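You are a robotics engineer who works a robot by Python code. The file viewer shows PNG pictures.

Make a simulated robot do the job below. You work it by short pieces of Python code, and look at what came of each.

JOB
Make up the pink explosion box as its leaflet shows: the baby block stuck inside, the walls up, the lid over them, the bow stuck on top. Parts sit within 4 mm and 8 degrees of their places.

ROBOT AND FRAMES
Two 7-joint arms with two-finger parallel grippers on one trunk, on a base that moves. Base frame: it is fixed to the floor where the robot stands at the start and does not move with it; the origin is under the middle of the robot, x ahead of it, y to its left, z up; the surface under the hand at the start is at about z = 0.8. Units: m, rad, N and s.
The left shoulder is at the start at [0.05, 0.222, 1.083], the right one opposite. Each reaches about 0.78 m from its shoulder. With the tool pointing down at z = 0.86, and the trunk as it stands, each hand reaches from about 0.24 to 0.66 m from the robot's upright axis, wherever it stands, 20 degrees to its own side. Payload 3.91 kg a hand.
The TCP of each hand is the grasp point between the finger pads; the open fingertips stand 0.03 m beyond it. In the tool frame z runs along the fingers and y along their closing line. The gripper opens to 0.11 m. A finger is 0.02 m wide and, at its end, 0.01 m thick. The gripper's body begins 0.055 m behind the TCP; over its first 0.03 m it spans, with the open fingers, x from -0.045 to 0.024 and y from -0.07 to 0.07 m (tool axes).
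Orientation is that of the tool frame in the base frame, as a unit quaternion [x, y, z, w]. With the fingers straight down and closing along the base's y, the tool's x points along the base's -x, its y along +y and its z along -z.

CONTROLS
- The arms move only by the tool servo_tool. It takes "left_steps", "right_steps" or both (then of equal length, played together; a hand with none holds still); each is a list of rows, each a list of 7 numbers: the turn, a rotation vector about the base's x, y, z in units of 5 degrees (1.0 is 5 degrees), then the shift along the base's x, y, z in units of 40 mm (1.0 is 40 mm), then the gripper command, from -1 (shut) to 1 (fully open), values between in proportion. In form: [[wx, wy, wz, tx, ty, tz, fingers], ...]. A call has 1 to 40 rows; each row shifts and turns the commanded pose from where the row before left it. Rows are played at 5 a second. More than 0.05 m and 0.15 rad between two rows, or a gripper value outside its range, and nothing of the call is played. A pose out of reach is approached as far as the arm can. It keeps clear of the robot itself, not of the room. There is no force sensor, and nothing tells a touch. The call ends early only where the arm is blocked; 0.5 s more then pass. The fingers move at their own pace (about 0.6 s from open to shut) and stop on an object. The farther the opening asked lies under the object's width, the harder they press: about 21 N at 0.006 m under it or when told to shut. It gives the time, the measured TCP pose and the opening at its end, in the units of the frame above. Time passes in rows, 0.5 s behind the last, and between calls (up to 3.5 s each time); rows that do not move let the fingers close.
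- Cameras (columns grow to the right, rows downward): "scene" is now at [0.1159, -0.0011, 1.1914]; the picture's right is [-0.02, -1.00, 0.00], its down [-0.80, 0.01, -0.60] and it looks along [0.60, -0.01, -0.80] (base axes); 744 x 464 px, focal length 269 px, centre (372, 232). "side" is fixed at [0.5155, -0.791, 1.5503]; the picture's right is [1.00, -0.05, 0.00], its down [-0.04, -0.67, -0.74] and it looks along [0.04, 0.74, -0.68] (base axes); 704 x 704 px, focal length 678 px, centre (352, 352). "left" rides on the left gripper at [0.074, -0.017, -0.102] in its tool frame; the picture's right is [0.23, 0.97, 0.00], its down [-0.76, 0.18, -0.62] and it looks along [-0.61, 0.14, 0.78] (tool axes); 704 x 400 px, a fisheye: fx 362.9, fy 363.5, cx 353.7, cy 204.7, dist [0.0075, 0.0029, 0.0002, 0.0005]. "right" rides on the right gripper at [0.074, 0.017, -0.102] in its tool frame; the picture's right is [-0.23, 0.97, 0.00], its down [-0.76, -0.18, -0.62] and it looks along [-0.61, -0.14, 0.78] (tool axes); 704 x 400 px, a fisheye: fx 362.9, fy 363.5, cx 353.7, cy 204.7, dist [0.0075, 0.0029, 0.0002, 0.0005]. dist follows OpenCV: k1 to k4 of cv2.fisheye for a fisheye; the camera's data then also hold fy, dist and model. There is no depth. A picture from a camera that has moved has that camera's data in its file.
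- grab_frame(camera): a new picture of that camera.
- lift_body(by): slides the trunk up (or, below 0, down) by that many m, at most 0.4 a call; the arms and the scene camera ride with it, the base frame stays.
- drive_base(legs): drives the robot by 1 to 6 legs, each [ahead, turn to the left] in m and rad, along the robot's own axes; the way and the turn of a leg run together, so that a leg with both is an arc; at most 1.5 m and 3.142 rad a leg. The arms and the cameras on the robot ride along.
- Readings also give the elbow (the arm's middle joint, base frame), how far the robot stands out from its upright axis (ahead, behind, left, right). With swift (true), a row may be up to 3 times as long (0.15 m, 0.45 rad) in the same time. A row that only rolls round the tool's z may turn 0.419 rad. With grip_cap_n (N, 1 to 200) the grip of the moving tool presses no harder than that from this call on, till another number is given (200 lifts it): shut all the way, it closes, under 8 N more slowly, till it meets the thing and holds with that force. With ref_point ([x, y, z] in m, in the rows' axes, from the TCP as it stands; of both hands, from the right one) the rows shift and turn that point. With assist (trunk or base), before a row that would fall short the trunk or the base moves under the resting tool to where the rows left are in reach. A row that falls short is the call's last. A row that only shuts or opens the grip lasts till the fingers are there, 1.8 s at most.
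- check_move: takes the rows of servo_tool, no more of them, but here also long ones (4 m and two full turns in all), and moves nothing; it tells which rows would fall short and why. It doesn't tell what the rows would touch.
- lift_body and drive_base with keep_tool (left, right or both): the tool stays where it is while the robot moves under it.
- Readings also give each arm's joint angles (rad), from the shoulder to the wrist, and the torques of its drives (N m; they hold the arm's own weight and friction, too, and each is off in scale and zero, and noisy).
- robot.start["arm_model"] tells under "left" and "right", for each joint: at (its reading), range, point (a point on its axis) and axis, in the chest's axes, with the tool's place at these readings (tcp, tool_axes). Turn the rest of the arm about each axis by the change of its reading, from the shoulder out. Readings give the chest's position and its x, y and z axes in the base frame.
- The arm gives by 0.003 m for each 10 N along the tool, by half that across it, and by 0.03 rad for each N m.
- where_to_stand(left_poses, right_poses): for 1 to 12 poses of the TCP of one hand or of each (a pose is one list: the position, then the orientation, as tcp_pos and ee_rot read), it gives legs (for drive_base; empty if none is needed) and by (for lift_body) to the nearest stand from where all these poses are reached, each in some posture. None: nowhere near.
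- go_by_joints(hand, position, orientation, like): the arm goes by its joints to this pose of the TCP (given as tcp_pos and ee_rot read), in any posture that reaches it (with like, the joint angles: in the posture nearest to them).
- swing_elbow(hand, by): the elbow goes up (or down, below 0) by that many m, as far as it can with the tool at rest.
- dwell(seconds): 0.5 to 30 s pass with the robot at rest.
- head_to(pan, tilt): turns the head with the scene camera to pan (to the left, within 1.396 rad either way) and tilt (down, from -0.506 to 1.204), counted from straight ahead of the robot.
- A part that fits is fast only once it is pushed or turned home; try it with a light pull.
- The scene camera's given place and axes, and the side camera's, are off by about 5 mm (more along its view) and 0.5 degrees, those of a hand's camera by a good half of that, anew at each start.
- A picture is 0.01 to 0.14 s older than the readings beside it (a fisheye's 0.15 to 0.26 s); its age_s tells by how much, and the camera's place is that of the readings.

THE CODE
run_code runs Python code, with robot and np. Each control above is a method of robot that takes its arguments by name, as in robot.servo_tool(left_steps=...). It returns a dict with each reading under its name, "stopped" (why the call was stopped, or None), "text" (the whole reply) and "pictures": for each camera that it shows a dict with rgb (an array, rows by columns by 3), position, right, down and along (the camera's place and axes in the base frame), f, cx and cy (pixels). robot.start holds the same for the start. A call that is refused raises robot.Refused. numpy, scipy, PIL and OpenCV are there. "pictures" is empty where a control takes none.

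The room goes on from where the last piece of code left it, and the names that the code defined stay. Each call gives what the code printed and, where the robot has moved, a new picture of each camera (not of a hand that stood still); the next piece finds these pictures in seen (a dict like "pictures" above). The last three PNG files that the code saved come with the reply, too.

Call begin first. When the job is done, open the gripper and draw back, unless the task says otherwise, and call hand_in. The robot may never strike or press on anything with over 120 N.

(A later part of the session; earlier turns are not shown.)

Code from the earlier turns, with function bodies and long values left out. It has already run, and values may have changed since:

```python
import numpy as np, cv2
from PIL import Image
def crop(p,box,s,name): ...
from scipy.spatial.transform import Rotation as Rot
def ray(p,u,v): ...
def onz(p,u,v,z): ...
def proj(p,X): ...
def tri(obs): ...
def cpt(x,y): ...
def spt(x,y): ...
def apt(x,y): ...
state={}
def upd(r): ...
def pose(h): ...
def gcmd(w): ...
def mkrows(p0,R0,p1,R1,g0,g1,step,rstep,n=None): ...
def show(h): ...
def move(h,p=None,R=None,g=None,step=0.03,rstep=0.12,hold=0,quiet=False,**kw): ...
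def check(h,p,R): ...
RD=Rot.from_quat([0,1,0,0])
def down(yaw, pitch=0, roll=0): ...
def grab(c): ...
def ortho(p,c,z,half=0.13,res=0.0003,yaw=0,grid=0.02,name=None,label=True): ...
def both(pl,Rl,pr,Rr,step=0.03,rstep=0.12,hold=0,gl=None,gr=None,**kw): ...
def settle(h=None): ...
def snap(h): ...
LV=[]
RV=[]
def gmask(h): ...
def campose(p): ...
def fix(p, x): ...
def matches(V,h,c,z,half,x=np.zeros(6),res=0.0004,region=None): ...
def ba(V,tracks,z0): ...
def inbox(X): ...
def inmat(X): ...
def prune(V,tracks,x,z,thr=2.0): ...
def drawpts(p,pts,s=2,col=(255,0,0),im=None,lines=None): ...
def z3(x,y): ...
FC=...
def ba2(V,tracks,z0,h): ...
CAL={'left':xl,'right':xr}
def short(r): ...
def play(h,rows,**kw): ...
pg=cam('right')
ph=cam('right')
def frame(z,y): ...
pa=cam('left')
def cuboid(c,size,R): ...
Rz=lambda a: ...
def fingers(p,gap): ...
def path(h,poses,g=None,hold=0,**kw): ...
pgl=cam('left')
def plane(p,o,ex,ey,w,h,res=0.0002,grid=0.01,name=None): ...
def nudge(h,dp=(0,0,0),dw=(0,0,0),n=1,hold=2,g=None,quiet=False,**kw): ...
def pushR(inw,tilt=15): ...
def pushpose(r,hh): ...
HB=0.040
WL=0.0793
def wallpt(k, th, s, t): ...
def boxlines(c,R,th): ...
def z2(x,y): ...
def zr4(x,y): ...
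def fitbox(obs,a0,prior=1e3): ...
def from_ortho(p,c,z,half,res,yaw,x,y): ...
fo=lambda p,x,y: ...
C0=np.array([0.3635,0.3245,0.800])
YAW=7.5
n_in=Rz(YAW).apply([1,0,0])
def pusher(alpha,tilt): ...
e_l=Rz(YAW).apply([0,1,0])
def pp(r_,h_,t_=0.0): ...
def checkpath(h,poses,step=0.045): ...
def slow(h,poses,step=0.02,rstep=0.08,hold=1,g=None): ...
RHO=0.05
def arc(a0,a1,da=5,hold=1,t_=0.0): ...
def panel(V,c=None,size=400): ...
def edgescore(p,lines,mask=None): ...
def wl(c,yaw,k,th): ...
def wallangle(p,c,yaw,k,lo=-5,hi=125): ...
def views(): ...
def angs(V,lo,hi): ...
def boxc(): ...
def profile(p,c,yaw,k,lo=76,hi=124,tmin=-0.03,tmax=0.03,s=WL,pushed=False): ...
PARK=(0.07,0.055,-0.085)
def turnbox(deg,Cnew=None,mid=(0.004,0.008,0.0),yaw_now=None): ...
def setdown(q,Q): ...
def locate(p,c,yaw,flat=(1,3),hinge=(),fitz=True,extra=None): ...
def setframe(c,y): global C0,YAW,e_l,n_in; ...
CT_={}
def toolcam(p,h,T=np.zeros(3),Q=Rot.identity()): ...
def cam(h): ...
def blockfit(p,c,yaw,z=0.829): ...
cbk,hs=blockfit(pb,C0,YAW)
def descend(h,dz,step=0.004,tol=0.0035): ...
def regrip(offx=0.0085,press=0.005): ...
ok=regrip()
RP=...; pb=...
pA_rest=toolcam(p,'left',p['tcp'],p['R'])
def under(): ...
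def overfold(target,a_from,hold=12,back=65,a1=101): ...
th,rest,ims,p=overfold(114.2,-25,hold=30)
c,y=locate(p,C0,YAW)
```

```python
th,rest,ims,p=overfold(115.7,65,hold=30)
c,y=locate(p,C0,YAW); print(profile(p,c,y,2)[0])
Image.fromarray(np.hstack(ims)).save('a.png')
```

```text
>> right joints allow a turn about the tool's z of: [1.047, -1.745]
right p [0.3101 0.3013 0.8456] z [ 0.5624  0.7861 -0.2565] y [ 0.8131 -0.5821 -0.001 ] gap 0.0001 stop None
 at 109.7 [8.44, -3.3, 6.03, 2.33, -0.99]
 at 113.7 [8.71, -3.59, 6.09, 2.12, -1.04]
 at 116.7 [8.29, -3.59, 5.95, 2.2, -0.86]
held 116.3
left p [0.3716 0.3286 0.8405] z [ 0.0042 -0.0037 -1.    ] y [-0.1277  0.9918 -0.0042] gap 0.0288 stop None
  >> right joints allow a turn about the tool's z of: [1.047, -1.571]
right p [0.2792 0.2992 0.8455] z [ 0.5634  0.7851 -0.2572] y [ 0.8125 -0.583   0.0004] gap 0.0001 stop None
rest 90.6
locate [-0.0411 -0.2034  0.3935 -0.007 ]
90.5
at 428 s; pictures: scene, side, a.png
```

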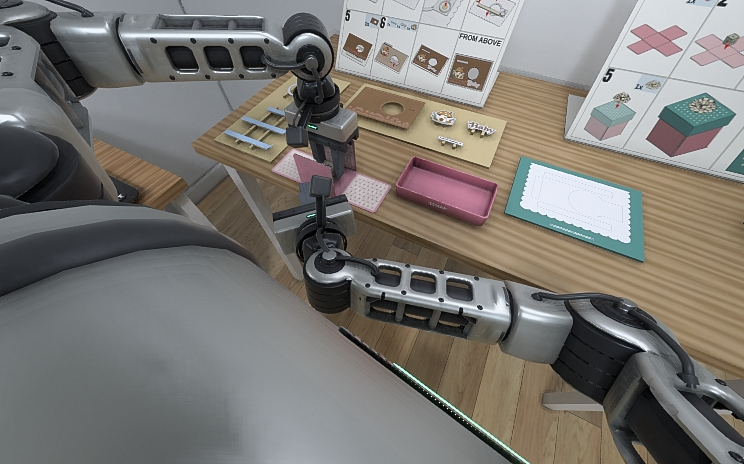

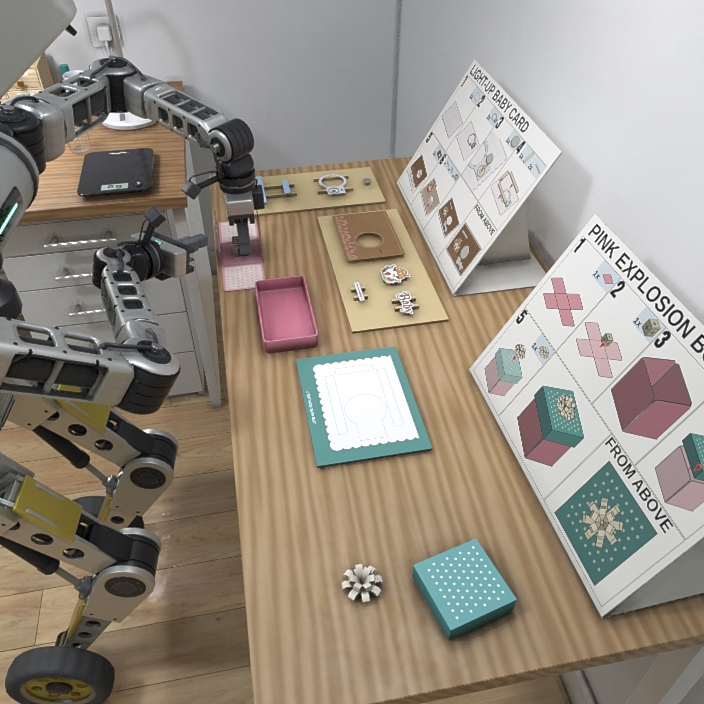

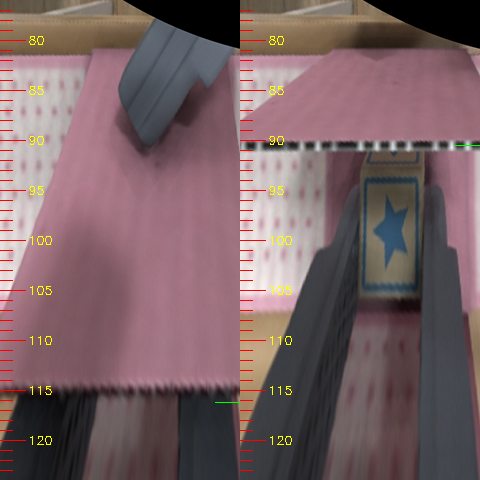

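```python
slow('right',[(pp(*PARK),RP)])
def turnbox(deg,Cnew=None,mid=(0.004,0.006,0.0)):
    T,Q=pose('left'); off=Q.inv().apply(C0-T); p0=cam('left')
    nudge('left',(0,0,0.015),n=5,hold=2); settle()
    p1=cam('left')
    m=np.zeros((400,704),bool); m[20:85,290:450]=True
    a=p0['rgb'].astype(float);b=p1['rgb'].astype(float)
    cc=np.corrcoef(a[m].ravel(),b[m].ravel())[0,1]; print('same view of box',cc)
    Image.fromarray(np.vstack([p0['rgb'][:250],p1['rgb'][:250]])).save('b.png')
    rel=p1['R'].inv().apply(locate(p1,C0+[0,0,0.01],YAW,flat=FLAT)[0]-p1['tcp']) if FLAT else None; print('off',off,'now',rel)
    if cc<0.9: return None
    Cn=C0 if Cnew is None else Cnew
    n=max(5,int(abs(deg)/4)); ps=[]
    for i in range(1,n+1):
        s=i/n; s=s*s*(3-2*s)*0.5+s*0.5
        w=min(1,min(s,1-s)*abs(deg)/10)
        Qi=Rz(deg*s)*down(YAW); c=C0+(Cn-C0)*s+np.array(mid)*w+[0,0,0.010]
        ps.append((c-Qi.apply(off),Qi))
    path('left',ps,hold=2); settle()
    return ps[-1]
FLAT=(1,3)
res=turnbox(90,Cnew=np.array([0.3635,0.3255,0.8003]))
V=[cam('left'),cam('right'),grab('scene'),grab('side')]
Image.fromarray(panel(V)).save('a.png')
```

```text
>> right joints allow a turn about the tool's z of: [1.571, -1.571]
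right p [0.2409 0.2069 0.8511] z [ 0.5634  0.7851 -0.2572] y [ 0.8125 -0.583   0.0004] gap 0.0001 stop None
left p [0.3709 0.3281 0.8509] z [ 0.0004 -0.006  -1.    ] y [-0.1277  0.9918 -0.006 ] gap 0.0288 stop None
same view of box 0.6829168453101125
locate [-2.7247  2.7214  0.9865 -0.0054]
off [0.009  0.0001 0.0402] now [0.0104 0.0037 0.0394]
at 432 s; pictures: scene, right, left, side, b.png, a.png
```

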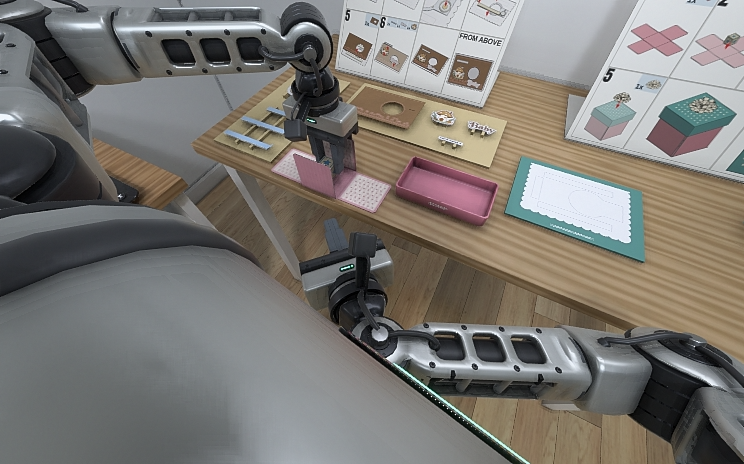

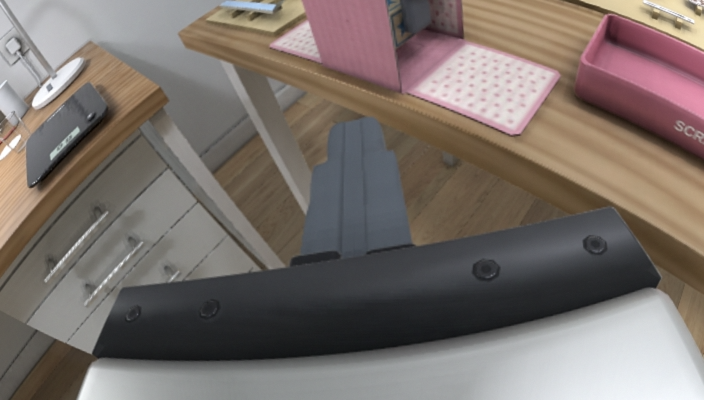

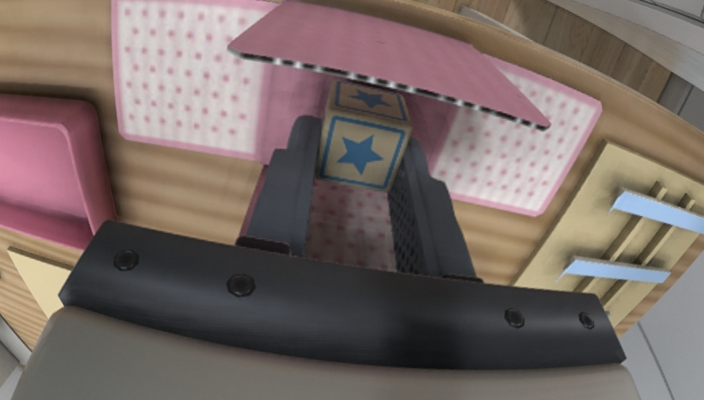

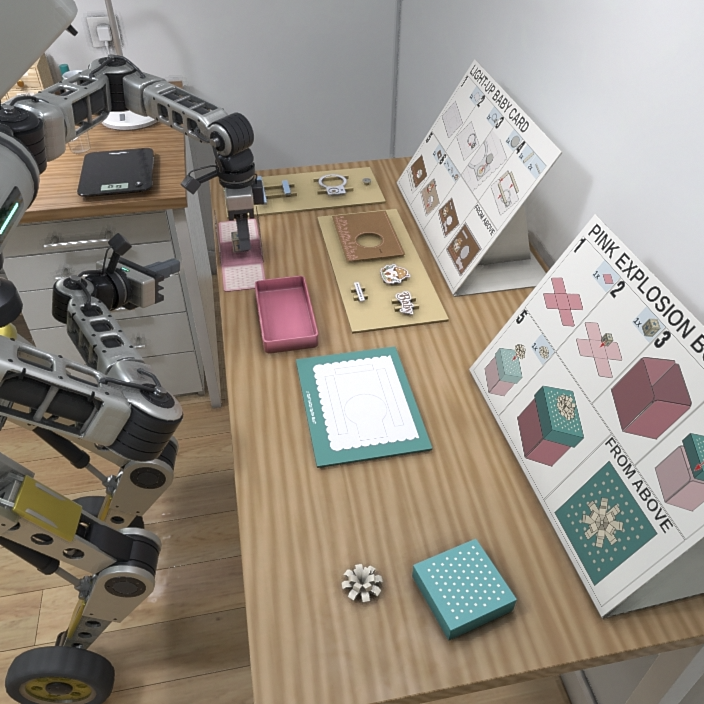

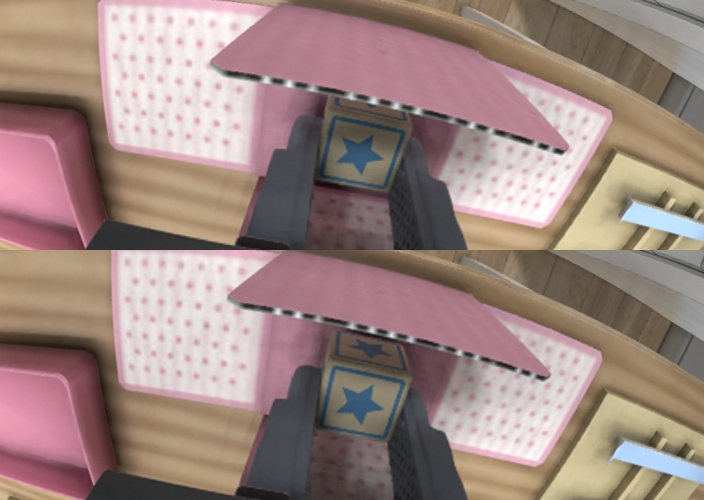

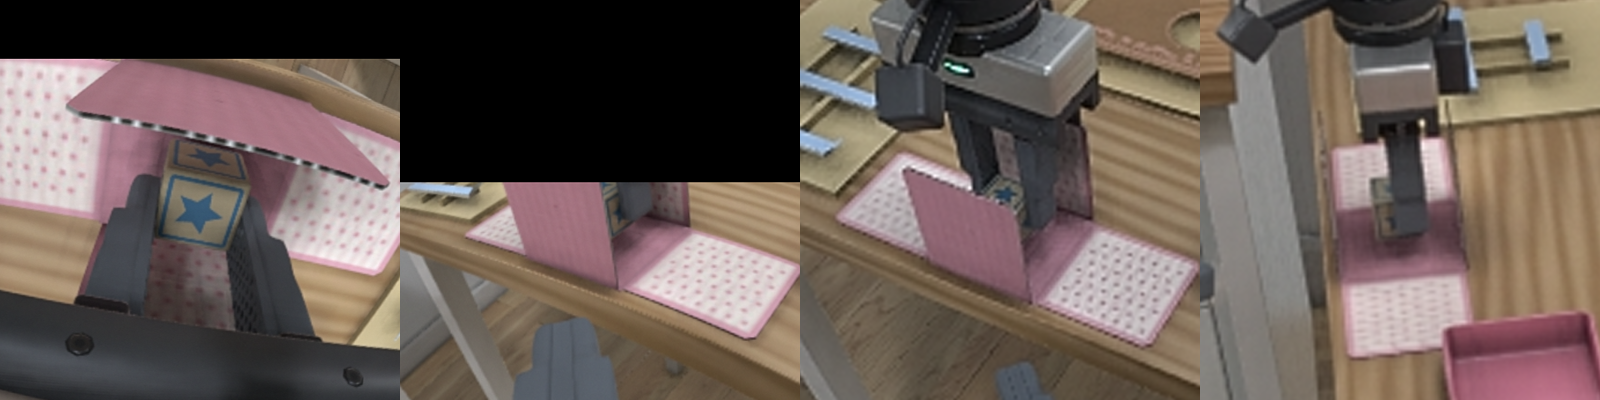

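```python
def align_block(flat):
    pb=cam('left'); c,y=locate(pb,C0,YAW,flat=flat)
    zb=pb['tcp'][2]-0.0118
    cbk,hs=blockfit(pb,C0,YAW,z=zb); rel=Rz(-y).apply(c-cbk); print('box - block',rel[:2],hs,'yaw',y,'tool yaw',(pb['R']*RD.inv()).as_euler('ZYX',degrees=True))
    return rel,c,y
nudge('left',(0,0,-0.006),n=2,hold=2); settle()
rel,c,y=align_block((1,3))
nudge('left',Rz(y).apply([rel[0],rel[1],0]),hold=2); settle()
rel,c,y=align_block((1,3))
for i in range(5):
    nudge('left',(0,0,-0.002),hold=2); print(state['left_joint torques'])
upd(robot.dwell(seconds=3)); rel,c,y=align_block((1,3)); setframe(c,y)
p0=cam('left')
nudge('left',(0,0,0.015),n=5,hold=2); settle()
p1=cam('left')
Image.fromarray(np.vstack([p0['rgb'][:250],p1['rgb'][:250]])).save('b.png')
```

```text
left p [0.3731 0.3279 0.8445] z [ 0.0004 -0.006  -1.    ] y [-0.1277  0.9918 -0.006 ] gap 0.0288 stop None
locate [ 1.4058 -0.6493  0.3935 -0.0377]
box - block [-0.0014 -0.    ] 120 yaw 7.41083901655298 tool yaw [ 7.3384  0.022  -0.3431]
left p [0.3703 0.3286 0.8444] z [ 0.0004 -0.006  -1.    ] y [-0.1277  0.9918 -0.006 ] gap 0.0288 stop None
locate [-0.1218 -0.4312  0.4737 -0.0423]
box - block [-0.0003 -0.0006] 120 yaw 7.4062471542796535 tool yaw [ 7.3384  0.022  -0.3431]
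left p [0.3705 0.3281 0.8428] z [ 0.0004 -0.006  -1.    ] y [-0.1277  0.9918 -0.006 ] gap 0.0288 stop None
[7.06, 1.81, 5.82, -0.86, 0.2, -0.11, 0.16]
left p [0.3697 0.3282 0.8416] z [ 0.0004 -0.006  -1.    ] y [-0.1277  0.9918 -0.006 ] gap 0.0288 stop None
[7.2, 1.85, 5.53, -0.77, 0.19, -0.15, 0.16]
left p [0.3694 0.3278 0.8415] z [ 0.0004 -0.006  -1.    ] y [-0.1277  0.9918 -0.006 ] gap 0.0288 stop None
[6.04, 1.8, 4.7, -0.8, 0.03, -0.24, 0.15]
left p [0.3693 0.3277 0.8415] z [ 0.0004 -0.006  -1.    ] y [-0.1277  0.9918 -0.006 ] gap 0.0288 stop None
[4.98, 1.12, 3.58, -1.02, 0.1, -0.49, 0.17]
left p [0.3694 0.3277 0.8415] z [ 0.0023 -0.0039 -1.    ] y [-0.1277  0.9918 -0.0041] gap 0.0288 stop None
[3.76, 1.0, 2.52, -1.29, 0.03, -0.63, 0.19]
locate [-0.8519 -1.4047  0.9809 -0.0644]
box - block [-0.0001 -0.0008] 120 yaw 7.384138135951034 tool yaw [ 7.3387 -0.0997 -0.236 ]
left p [0.3681 0.3269 0.8494] z [ 0.0004 -0.006  -1.    ] y [-0.1277  0.9918 -0.006 ] gap 0.0288 stop None
at 443 s; pictures: scene, side, b.png
```

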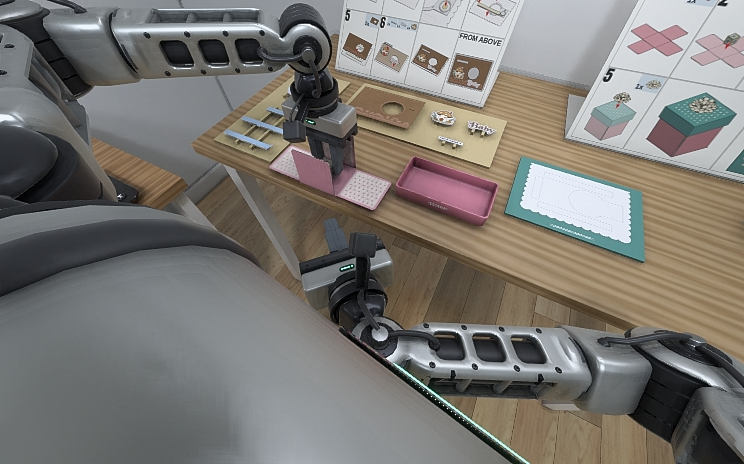

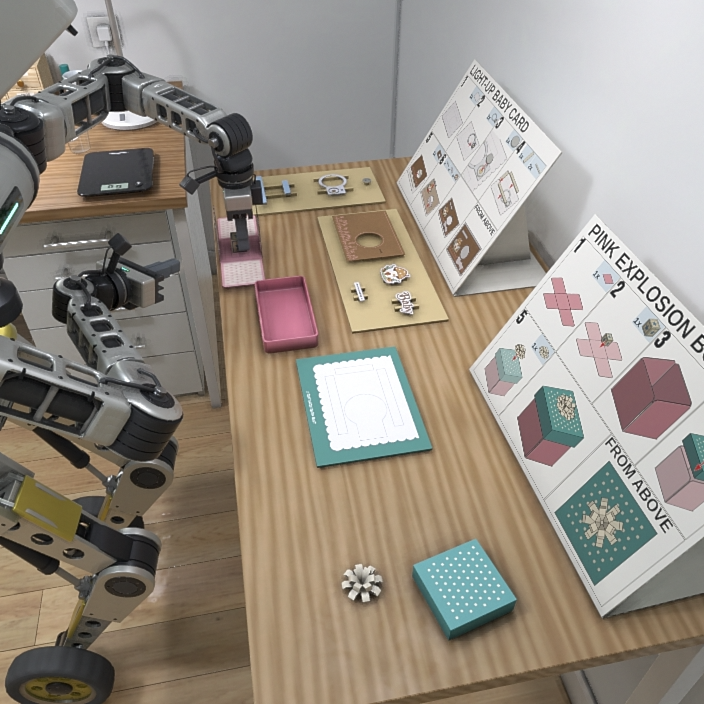

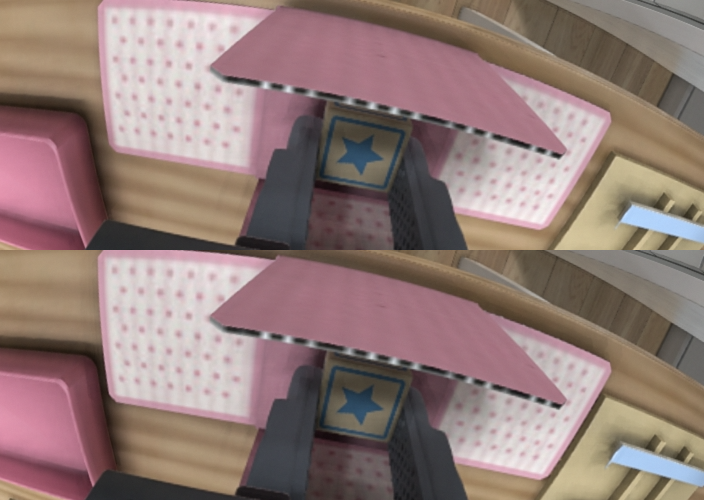

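```python
off=p0['R'].inv().apply(C0-p0['tcp']); print(off)
def turn_lifted(deg,off,Cnew,mid=(0.004,0.006,0.0),yaw0=None):
    yaw0=YAW if yaw0 is None else yaw0
    n=max(5,int(abs(deg)/4)); ps=[]
    for i in range(1,n+1):
        s=i/n; s=s*s*(3-2*s)*0.5+s*0.5
        w=min(1,min(s,1-s)*abs(deg)/10)
        Qi=Rz(deg*s)*down(yaw0); c=C0+(Cnew-C0)*s+np.array(mid)*w+[0,0,0.010]
        ps.append((c-Qi.apply(off),Qi))
    path('left',ps,hold=2); settle()
    return ps[-1]
CN=np.array([0.3635,0.3255,0.8005])
q,Q=turn_lifted(90,off,CN)
p2=cam('left')
def setdown(q,Q,gap=0.036):
    move('left',q+[0,0,-0.006],Q,step=0.004,hold=1)
    nudge('left',(0,0,-0.0045),n=2,hold=2); print(state['left_joint torques'])
    nudge('left',g=gcmd(gap),hold=2)
    nudge('left',(0,0,0.085),n=10,hold=0)
setdown(q,Q)
setframe(CN,YAW)
def handback(deg):
    T,_=pose('left')
    path('left',[(T+(C0+n_in*0.0085+[0,0,T[2]-C0[2]]-T)*s,down(YAW+deg*(1-s))) for s in np.linspace(0,1,int(abs(deg)/7.5)+1)[1:]],hold=2); settle()
handback(90)
pb=cam('left')
Image.fromarray(np.hstack([ortho(pb,C0,0.8793,yaw=YAW,half=0.06,res=0.00016,grid=0.01),ortho(pb,C0,0.8,yaw=YAW,half=0.06,res=0.00016,grid=0.01)])).save('a.png')
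Image.fromarray(np.vstack([p1['rgb'][:250],p2['rgb'][:250]])).save('b.png')
```

```text
[ 0.0077 -0.0005  0.0401]
  >> left joints allow a turn about the tool's z of: [2.269, -3.665]
left p [0.3635 0.3336 0.8498] z [-0.0045  0.004  -1.    ] y [-0.9924 -0.1229  0.004 ] gap 0.0288 stop None
  >> left joints allow a turn about the tool's z of: [2.269, -3.665]
left p [0.3623 0.3334 0.847 ] z [ 0.0002 -0.0028 -1.    ] y [-0.9913 -0.1313  0.0002] gap 0.0288 stop None
left p [0.362  0.3331 0.8427] z [-0.0026 -0.003  -1.    ] y [-0.9913 -0.1312  0.003 ] gap 0.0288 stop None
[6.99, 2.32, 5.77, -0.99, 0.19, -0.12, 0.14]
left p [0.362  0.3331 0.8427] z [-0.0026 -0.003  -1.    ] y [-0.9913 -0.1312  0.003 ] gap 0.0358 stop None
left p [0.3614 0.3329 0.9285] z [ 0.0002 -0.0028 -1.    ] y [-0.9913 -0.1313  0.0002] gap 0.0358 stop None
  >> left joints allow a turn about the tool's z of: [0.698, -5.236]
left p [0.3729 0.3274 0.9279] z [-0.0019 -0.0021 -1.    ] y [-0.1317  0.9913 -0.0019] gap 0.0358 stop None
at 457 s; pictures: scene, left, side, a.png, b.png
```

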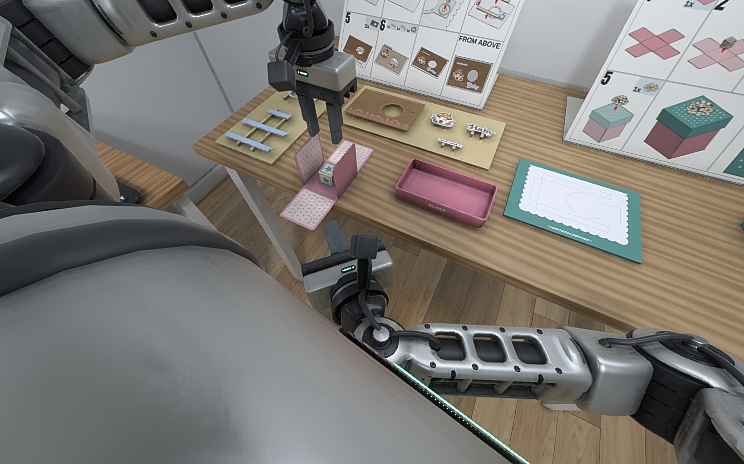

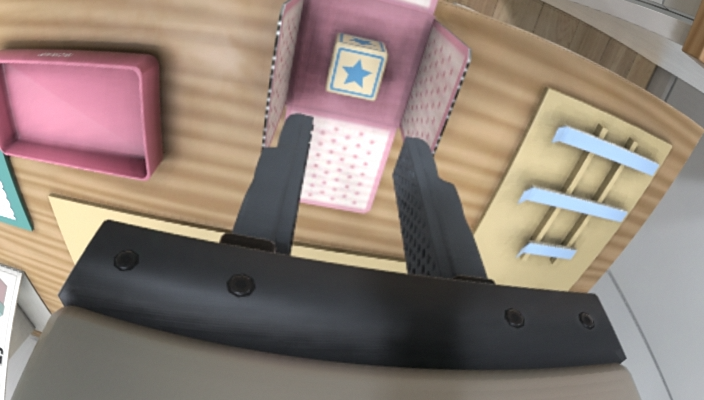

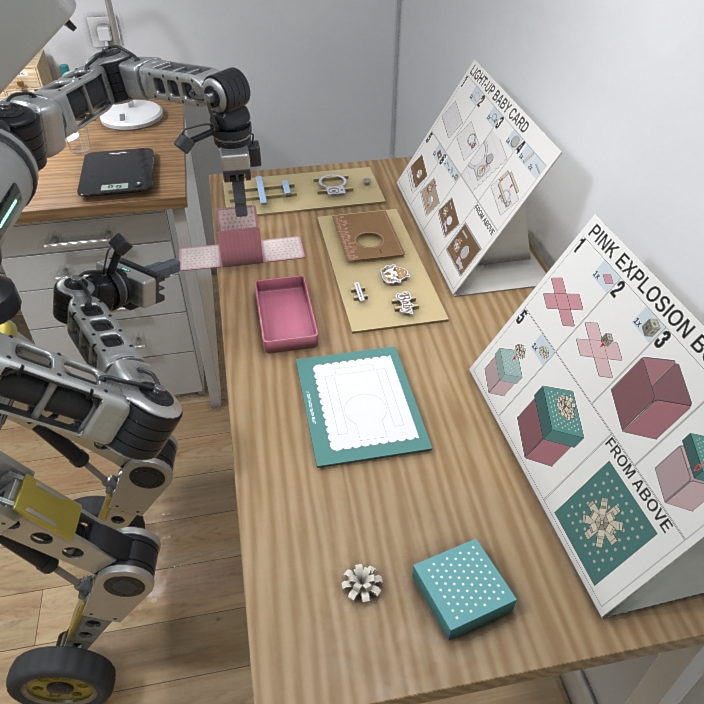

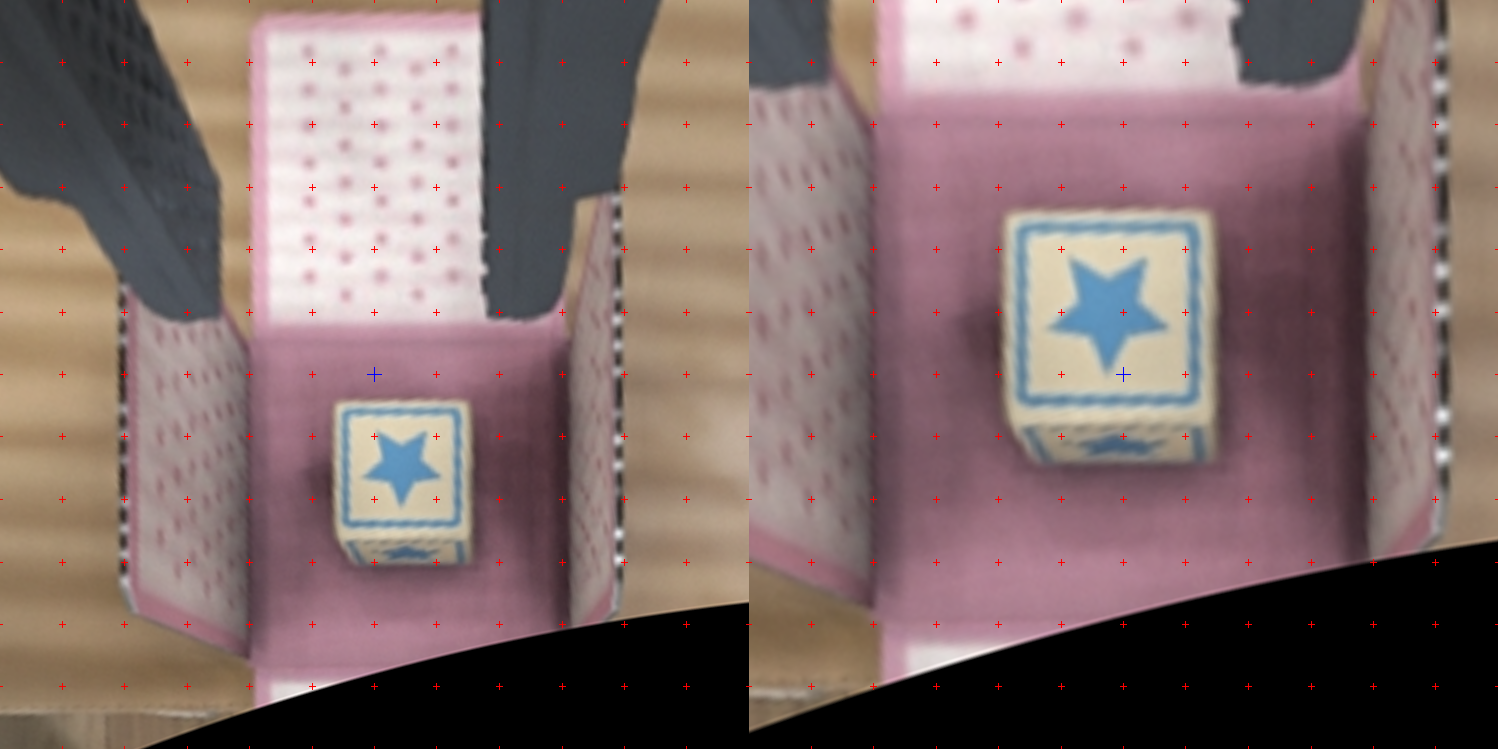

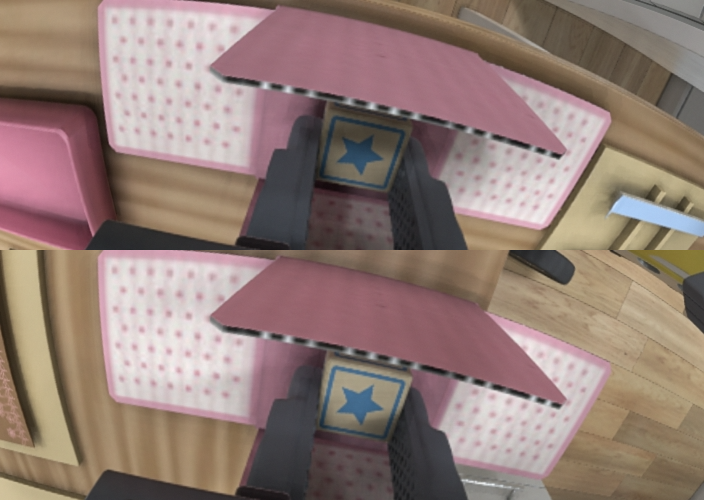

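```python
def enter(gap=0.038):
    nudge('left',g=gcmd(0.046),hold=1,quiet=True); nudge('left',g=gcmd(gap),hold=2,quiet=True); settle()
    pb=cam('left'); cbk,hs=blockfit(pb,C0,YAW); rel=Rz(-YAW).apply(cbk+n_in*0.0085-pb['tcp']); print('rel high',rel,hs)
    nudge('left',Rz(YAW).apply([rel[0],rel[1],0]),hold=2,quiet=True)
    ok=descend('left',pose('left')[0][2]-0.868,step=0.01); settle(); return ok
ok=enter() and regrip()
pb=cam('left')
def upright(ks): return lambda cc,yy: sum([wl(cc,yy,k,90.2) for k in ks],[])
c,y=locate(pb,C0,YAW,flat=(2,),extra=upright((1,3)),fitz=False); print(c,y)
cbk,hs=blockfit(pb,C0,YAW); print('block-box',Rz(-y).apply(cbk-c))
Image.fromarray(drawpts(pb,[],2,lines=boxlines(c,Rz(y),np.radians([0,90.2,0,90.2])))[:600]).save('b.png')
```

```text
rel high [-0.0006 -0.0009 -0.0988] 120
left p [0.372  0.3271 0.8668] z [-0.0019 -0.0021 -1.    ] y [-0.1337  0.991  -0.0019] gap 0.0379 stop None
rel [-0.0009 -0.0004 -0.0379] 120
rel [ 0.0004  0.0002 -0.0387] 120
left p [0.3707 0.3242 0.8407] z [-0.0019 -0.0021 -1.    ] y [-0.1337  0.991  -0.0019] gap 0.0379 stop None
rel low [ 0.0011  0.0004 -0.0117] 122
left p [0.3706 0.3241 0.8406] z [-0.0019 -0.0021 -1.    ] y [-0.1337  0.991  -0.0019] gap 0.029 stop None
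left p [0.3707 0.324  0.8404] z [-0.0019 -0.0021 -1.    ] y [-0.1337  0.991  -0.0019] gap 0.029 stop None
[4.28, 1.54, 3.5, -1.52, 0.04, -0.5, 0.1]
locate [-0.9219 -1.9893 -0.0133  0.2792]
[0.3626 0.3235 0.8005] 7.663344043594822
block-box [ 0.0006 -0.0003  0.0285]
at 473 s; pictures: scene, left, side, b.png
```

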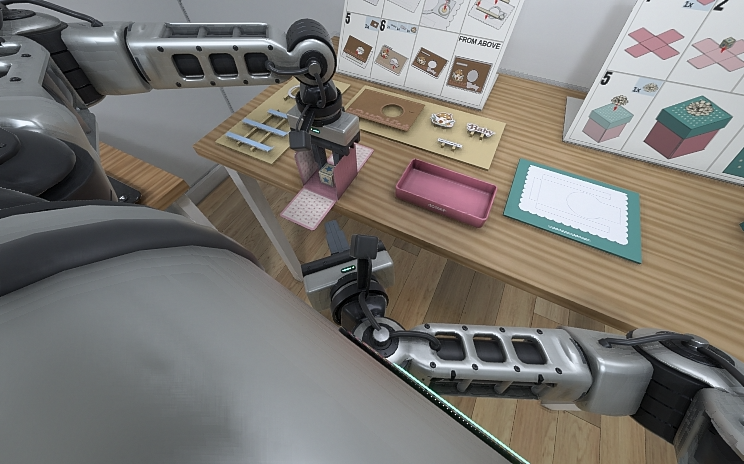

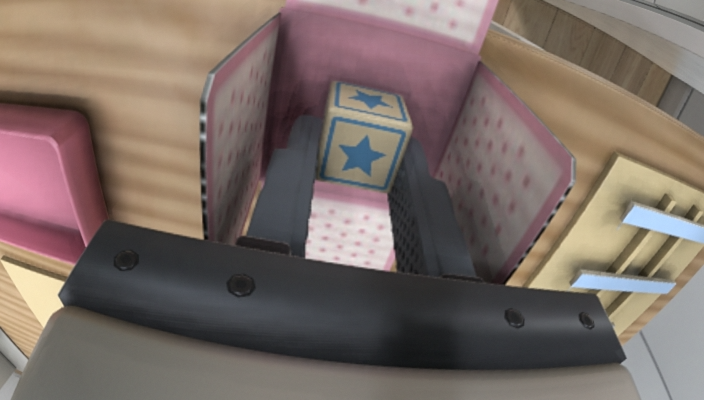

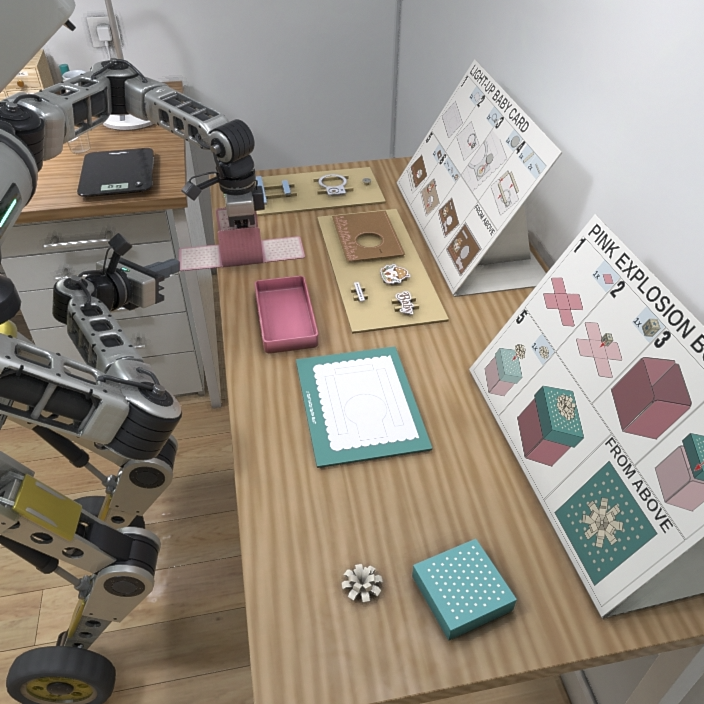

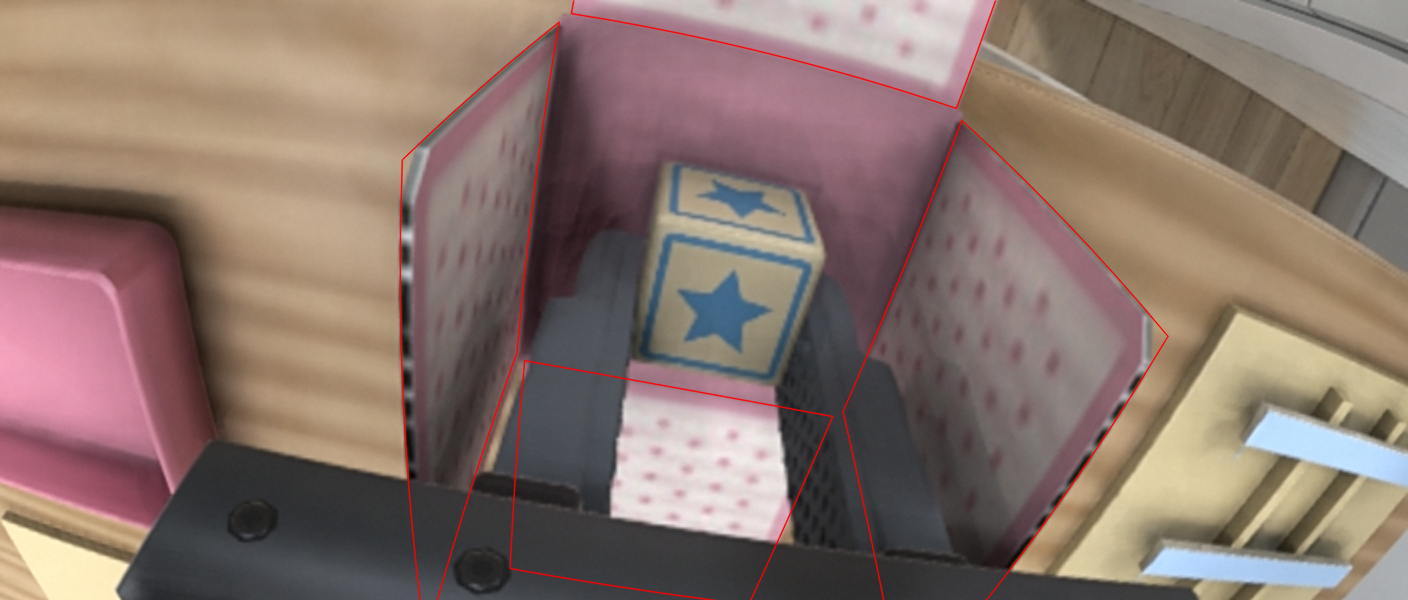

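```python
setframe(c,y); RP=pusher(47,15)
under()
arc(-25,80,da=4,hold=3); settle()
def stepin(upto=99):
    ims=[]; last=None; adv=0; first=None
    for it in range(14):
        p=cam('left'); th,im=profile(p,C0,YAW,2,pushed=(last is not None and last>94)); ims.append(im)
        if first is None: first=th
        print(' at',th,'expected',round(first+adv,1),state['right_joint torques'][:6],state['left_joint torques'][4:])
        if th>upto: return True,ims,p
        if first+adv-th>3.5: print('wall does not follow'); nudge('right',-n_in*0.006,n=2); return False,ims,p
        last=th; nudge('right',n_in*0.0017,hold=2,quiet=True); settle(); adv+=1.95
    return False,ims,p
ok,ims,p=stepin()
Image.fromarray(np.hstack(ims[::2][:6])).save('a.png'); crop(p,(100,0,650,300),2.5,'b.png')
```

```text
>> right joints allow a turn about the tool's z of: [0.698, -0.524]
right p [0.2493 0.29   0.7728] z [ 0.5587  0.7877 -0.2595] y [ 0.8159 -0.5782  0.0015] gap 0.0001 stop None
  >> right joints allow a turn about the tool's z of: [1.047, -1.745]
right p [0.2896 0.2957 0.8472] z [ 0.5587  0.7877 -0.2595] y [ 0.8159 -0.5782  0.0015] gap 0.0001 stop None
 at 94.4 expected 94.4 [7.92, -3.43, 5.88, 2.42, -1.01, 0.18] [0.03, -0.53, 0.17]
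 at 124.2 expected 96.4 [8.1, -4.01, 5.88, 2.41, -1.02, 0.23] [-0.04, -0.56, 0.14]
at 484 s; pictures: scene, right, side, a.png, b.png
```

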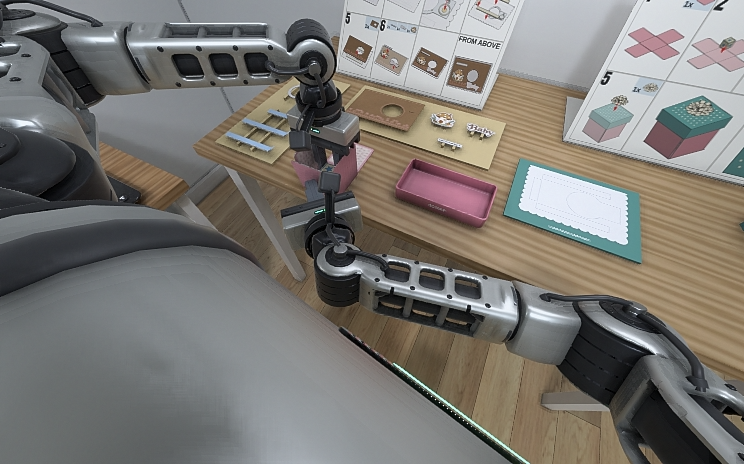

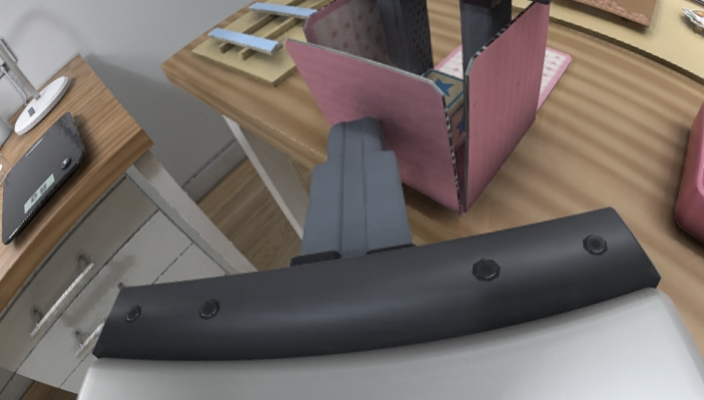

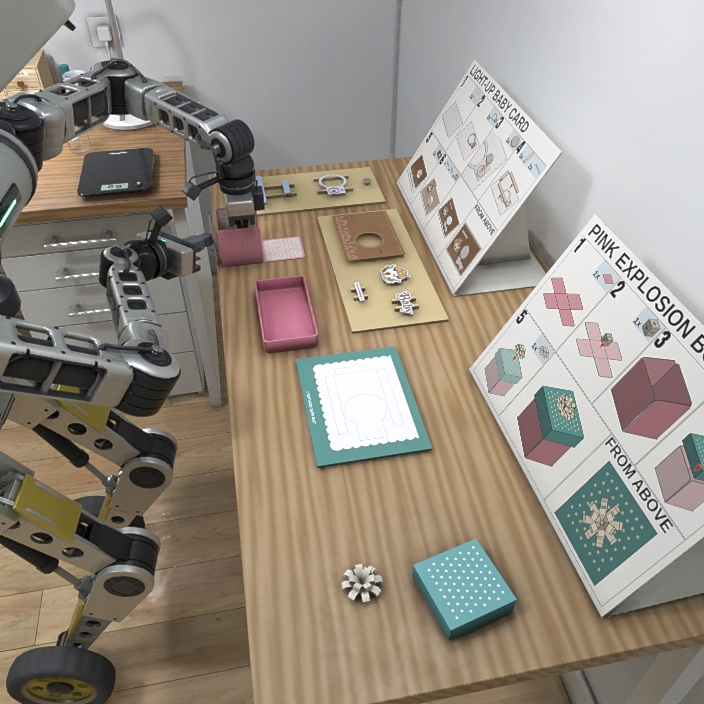

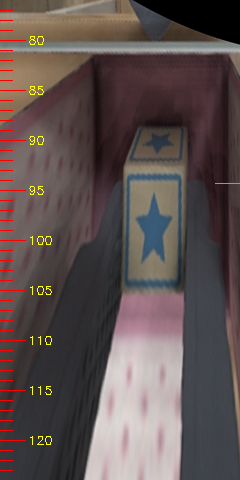

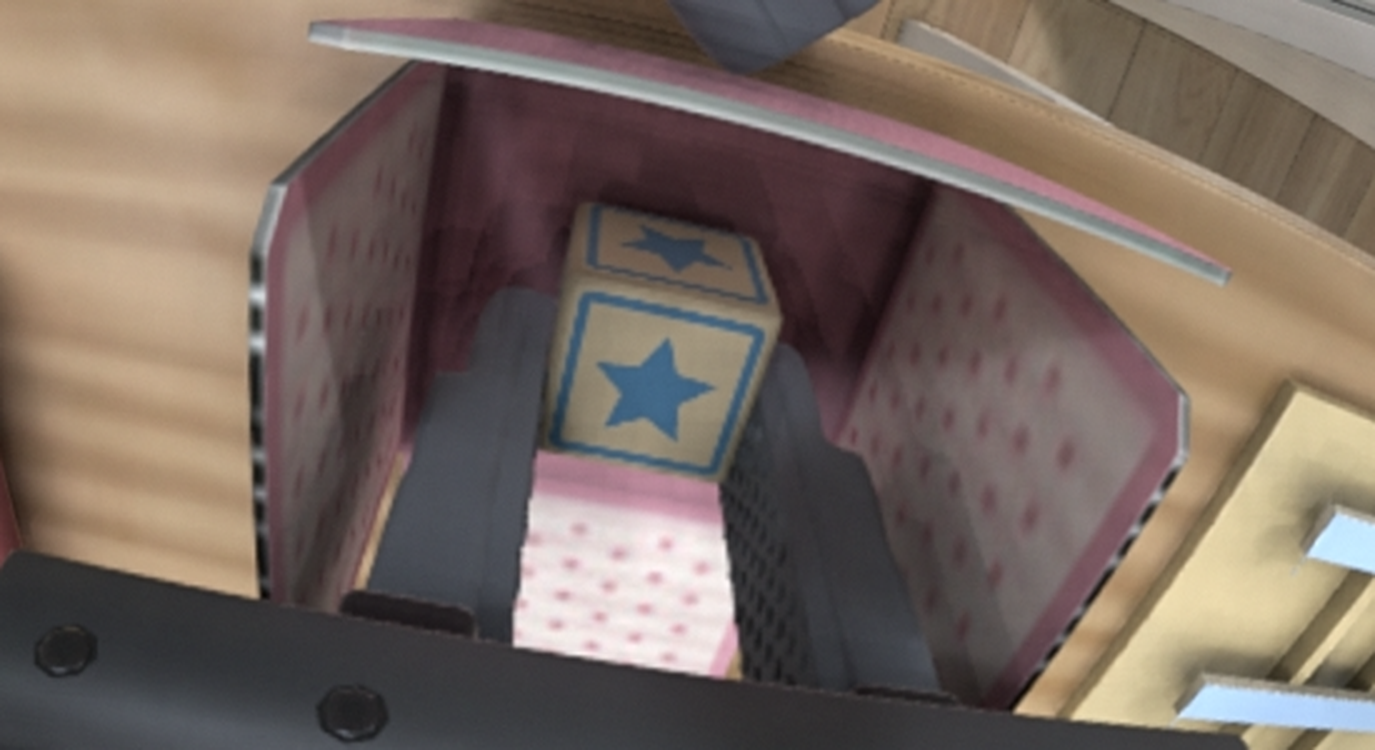

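```python
def edgeang(p,exp,win=6,c=None,yaw=None,k=2):
    c=C0 if c is None else c; yaw=YAW if yaw is None else yaw
    lo=76; _,im0=profile(p,c,yaw,k)
    ths=np.arange(lo,124,0.1); ts=np.linspace(-0.03,0.03,240)
    T_,S_=np.meshgrid(ts,np.radians(ths))
    X=np.stack([HB+WL*np.cos(S_),T_,WL*np.sin(S_)],-1).reshape(-1,3)
    uv=proj(p,c+Rz(yaw+90*k).apply(X)).reshape(len(ths),len(ts),2).astype(np.float32)
    f=cv2.remap(np.ascontiguousarray(p['rgb']),uv[...,0],uv[...,1],cv2.INTER_CUBIC).astype(float)
    red=np.percentile((f[...,0]-f[...,1])/(f[...,0]+10),60,axis=1)
    I=[i for i in range(12,len(ths)-8) if abs(ths[i]-exp)<win]
    sc=[red[i-7:i-2].mean()-red[i+1:i+6].mean() for i in I]; i=I[int(np.argmax(sc))]
    mid=(red[i-7:i-2].mean()+red[i+1:i+6].mean())/2; j=i-5
    while red[j]>mid and j<i+5: j+=1
    th=ths[j]+0.35
    cv2.line(im0,(170,int((th-lo)/0.1)),(205,int((th-lo)/0.1)),(0,255,255),1)
    return round(float(th),1),im0
print(edgeang(p,83)[0],edgeang(pA_rest,90,c=np.array([0.3635,0.3245,0.8])+[0.0017,0.0036,-0.0001],yaw=7.3)[0],edgeang(p0,90,c=p0['tcp']+p0['R'].apply(off),yaw=7.38)[0])
def stepin(first,upto=99):
    ims=[]; adv=0; th=first; z=None
    for it in range(14):
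        p=cam('left'); th,im=edgeang(p,th+(1 if it else 0),win=4.5); ims.append(im)
        if it==0: first=th
        print(' at',th,'expected',round(first+adv,1),state['right_joint torques'][:6],state['left_joint torques'][4:])
        if th>upto: return True,ims,p,th
        if first+adv-th>3.5: print('wall does not follow'); nudge('right',-n_in*0.006,n=2); return False,ims,p,th
        nudge('right',n_in*0.0017,hold=2,quiet=True); settle(); adv+=1.95
    return False,ims,p,th
ok,ims,p,th=stepin(83)
Image.fromarray(np.hstack(ims[::2][:6])).save('a.png'); crop(p,(100,0,650,300),2.5,'b.png')
```

```text
82.5 90.0 90.4
 at 82.5 expected 82.5 [8.1, -4.01, 5.88, 2.41, -1.02, 0.23] [-0.04, -0.56, 0.14]
 at 84.5 expected 84.5 [8.32, -2.79, 6.12, 2.38, -0.94, 0.12] [0.01, -0.57, 0.14]
 at 86.0 expected 86.4 [8.46, -3.64, 5.91, 2.41, -1.02, 0.23] [0.0, -0.58, 0.16]
 at 88.0 expected 88.3 [8.12, -3.61, 5.88, 2.45, -1.02, 0.25] [0.01, -0.55, 0.15]
 at 90.0 expected 90.3 [8.19, -3.75, 5.84, 2.45, -1.01, 0.23] [0.0, -0.58, 0.15]
 at 92.5 expected 92.2 [8.27, -4.0, 5.77, 2.42, -1.01, 0.25] [0.01, -0.54, 0.16]
 at 94.5 expected 94.2 [8.41, -3.6, 5.92, 2.55, -0.99, 0.22] [0.01, -0.54, 0.15]
 at 96.6 expected 96.2 [8.33, -3.6, 5.97, 2.31, -0.99, 0.22] [0.03, -0.54, 0.15]
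 at 98.5 expected 98.1 [8.36, -2.76, 5.97, 2.43, -0.95, 0.16] [-0.01, -0.53, 0.13]
 at 100.2 expected 100.0 [8.26, -3.91, 5.92, 2.63, -0.97, 0.25] [-0.01, -0.53, 0.17]
at 495 s; pictures: scene, right, side, a.png, b.png
```

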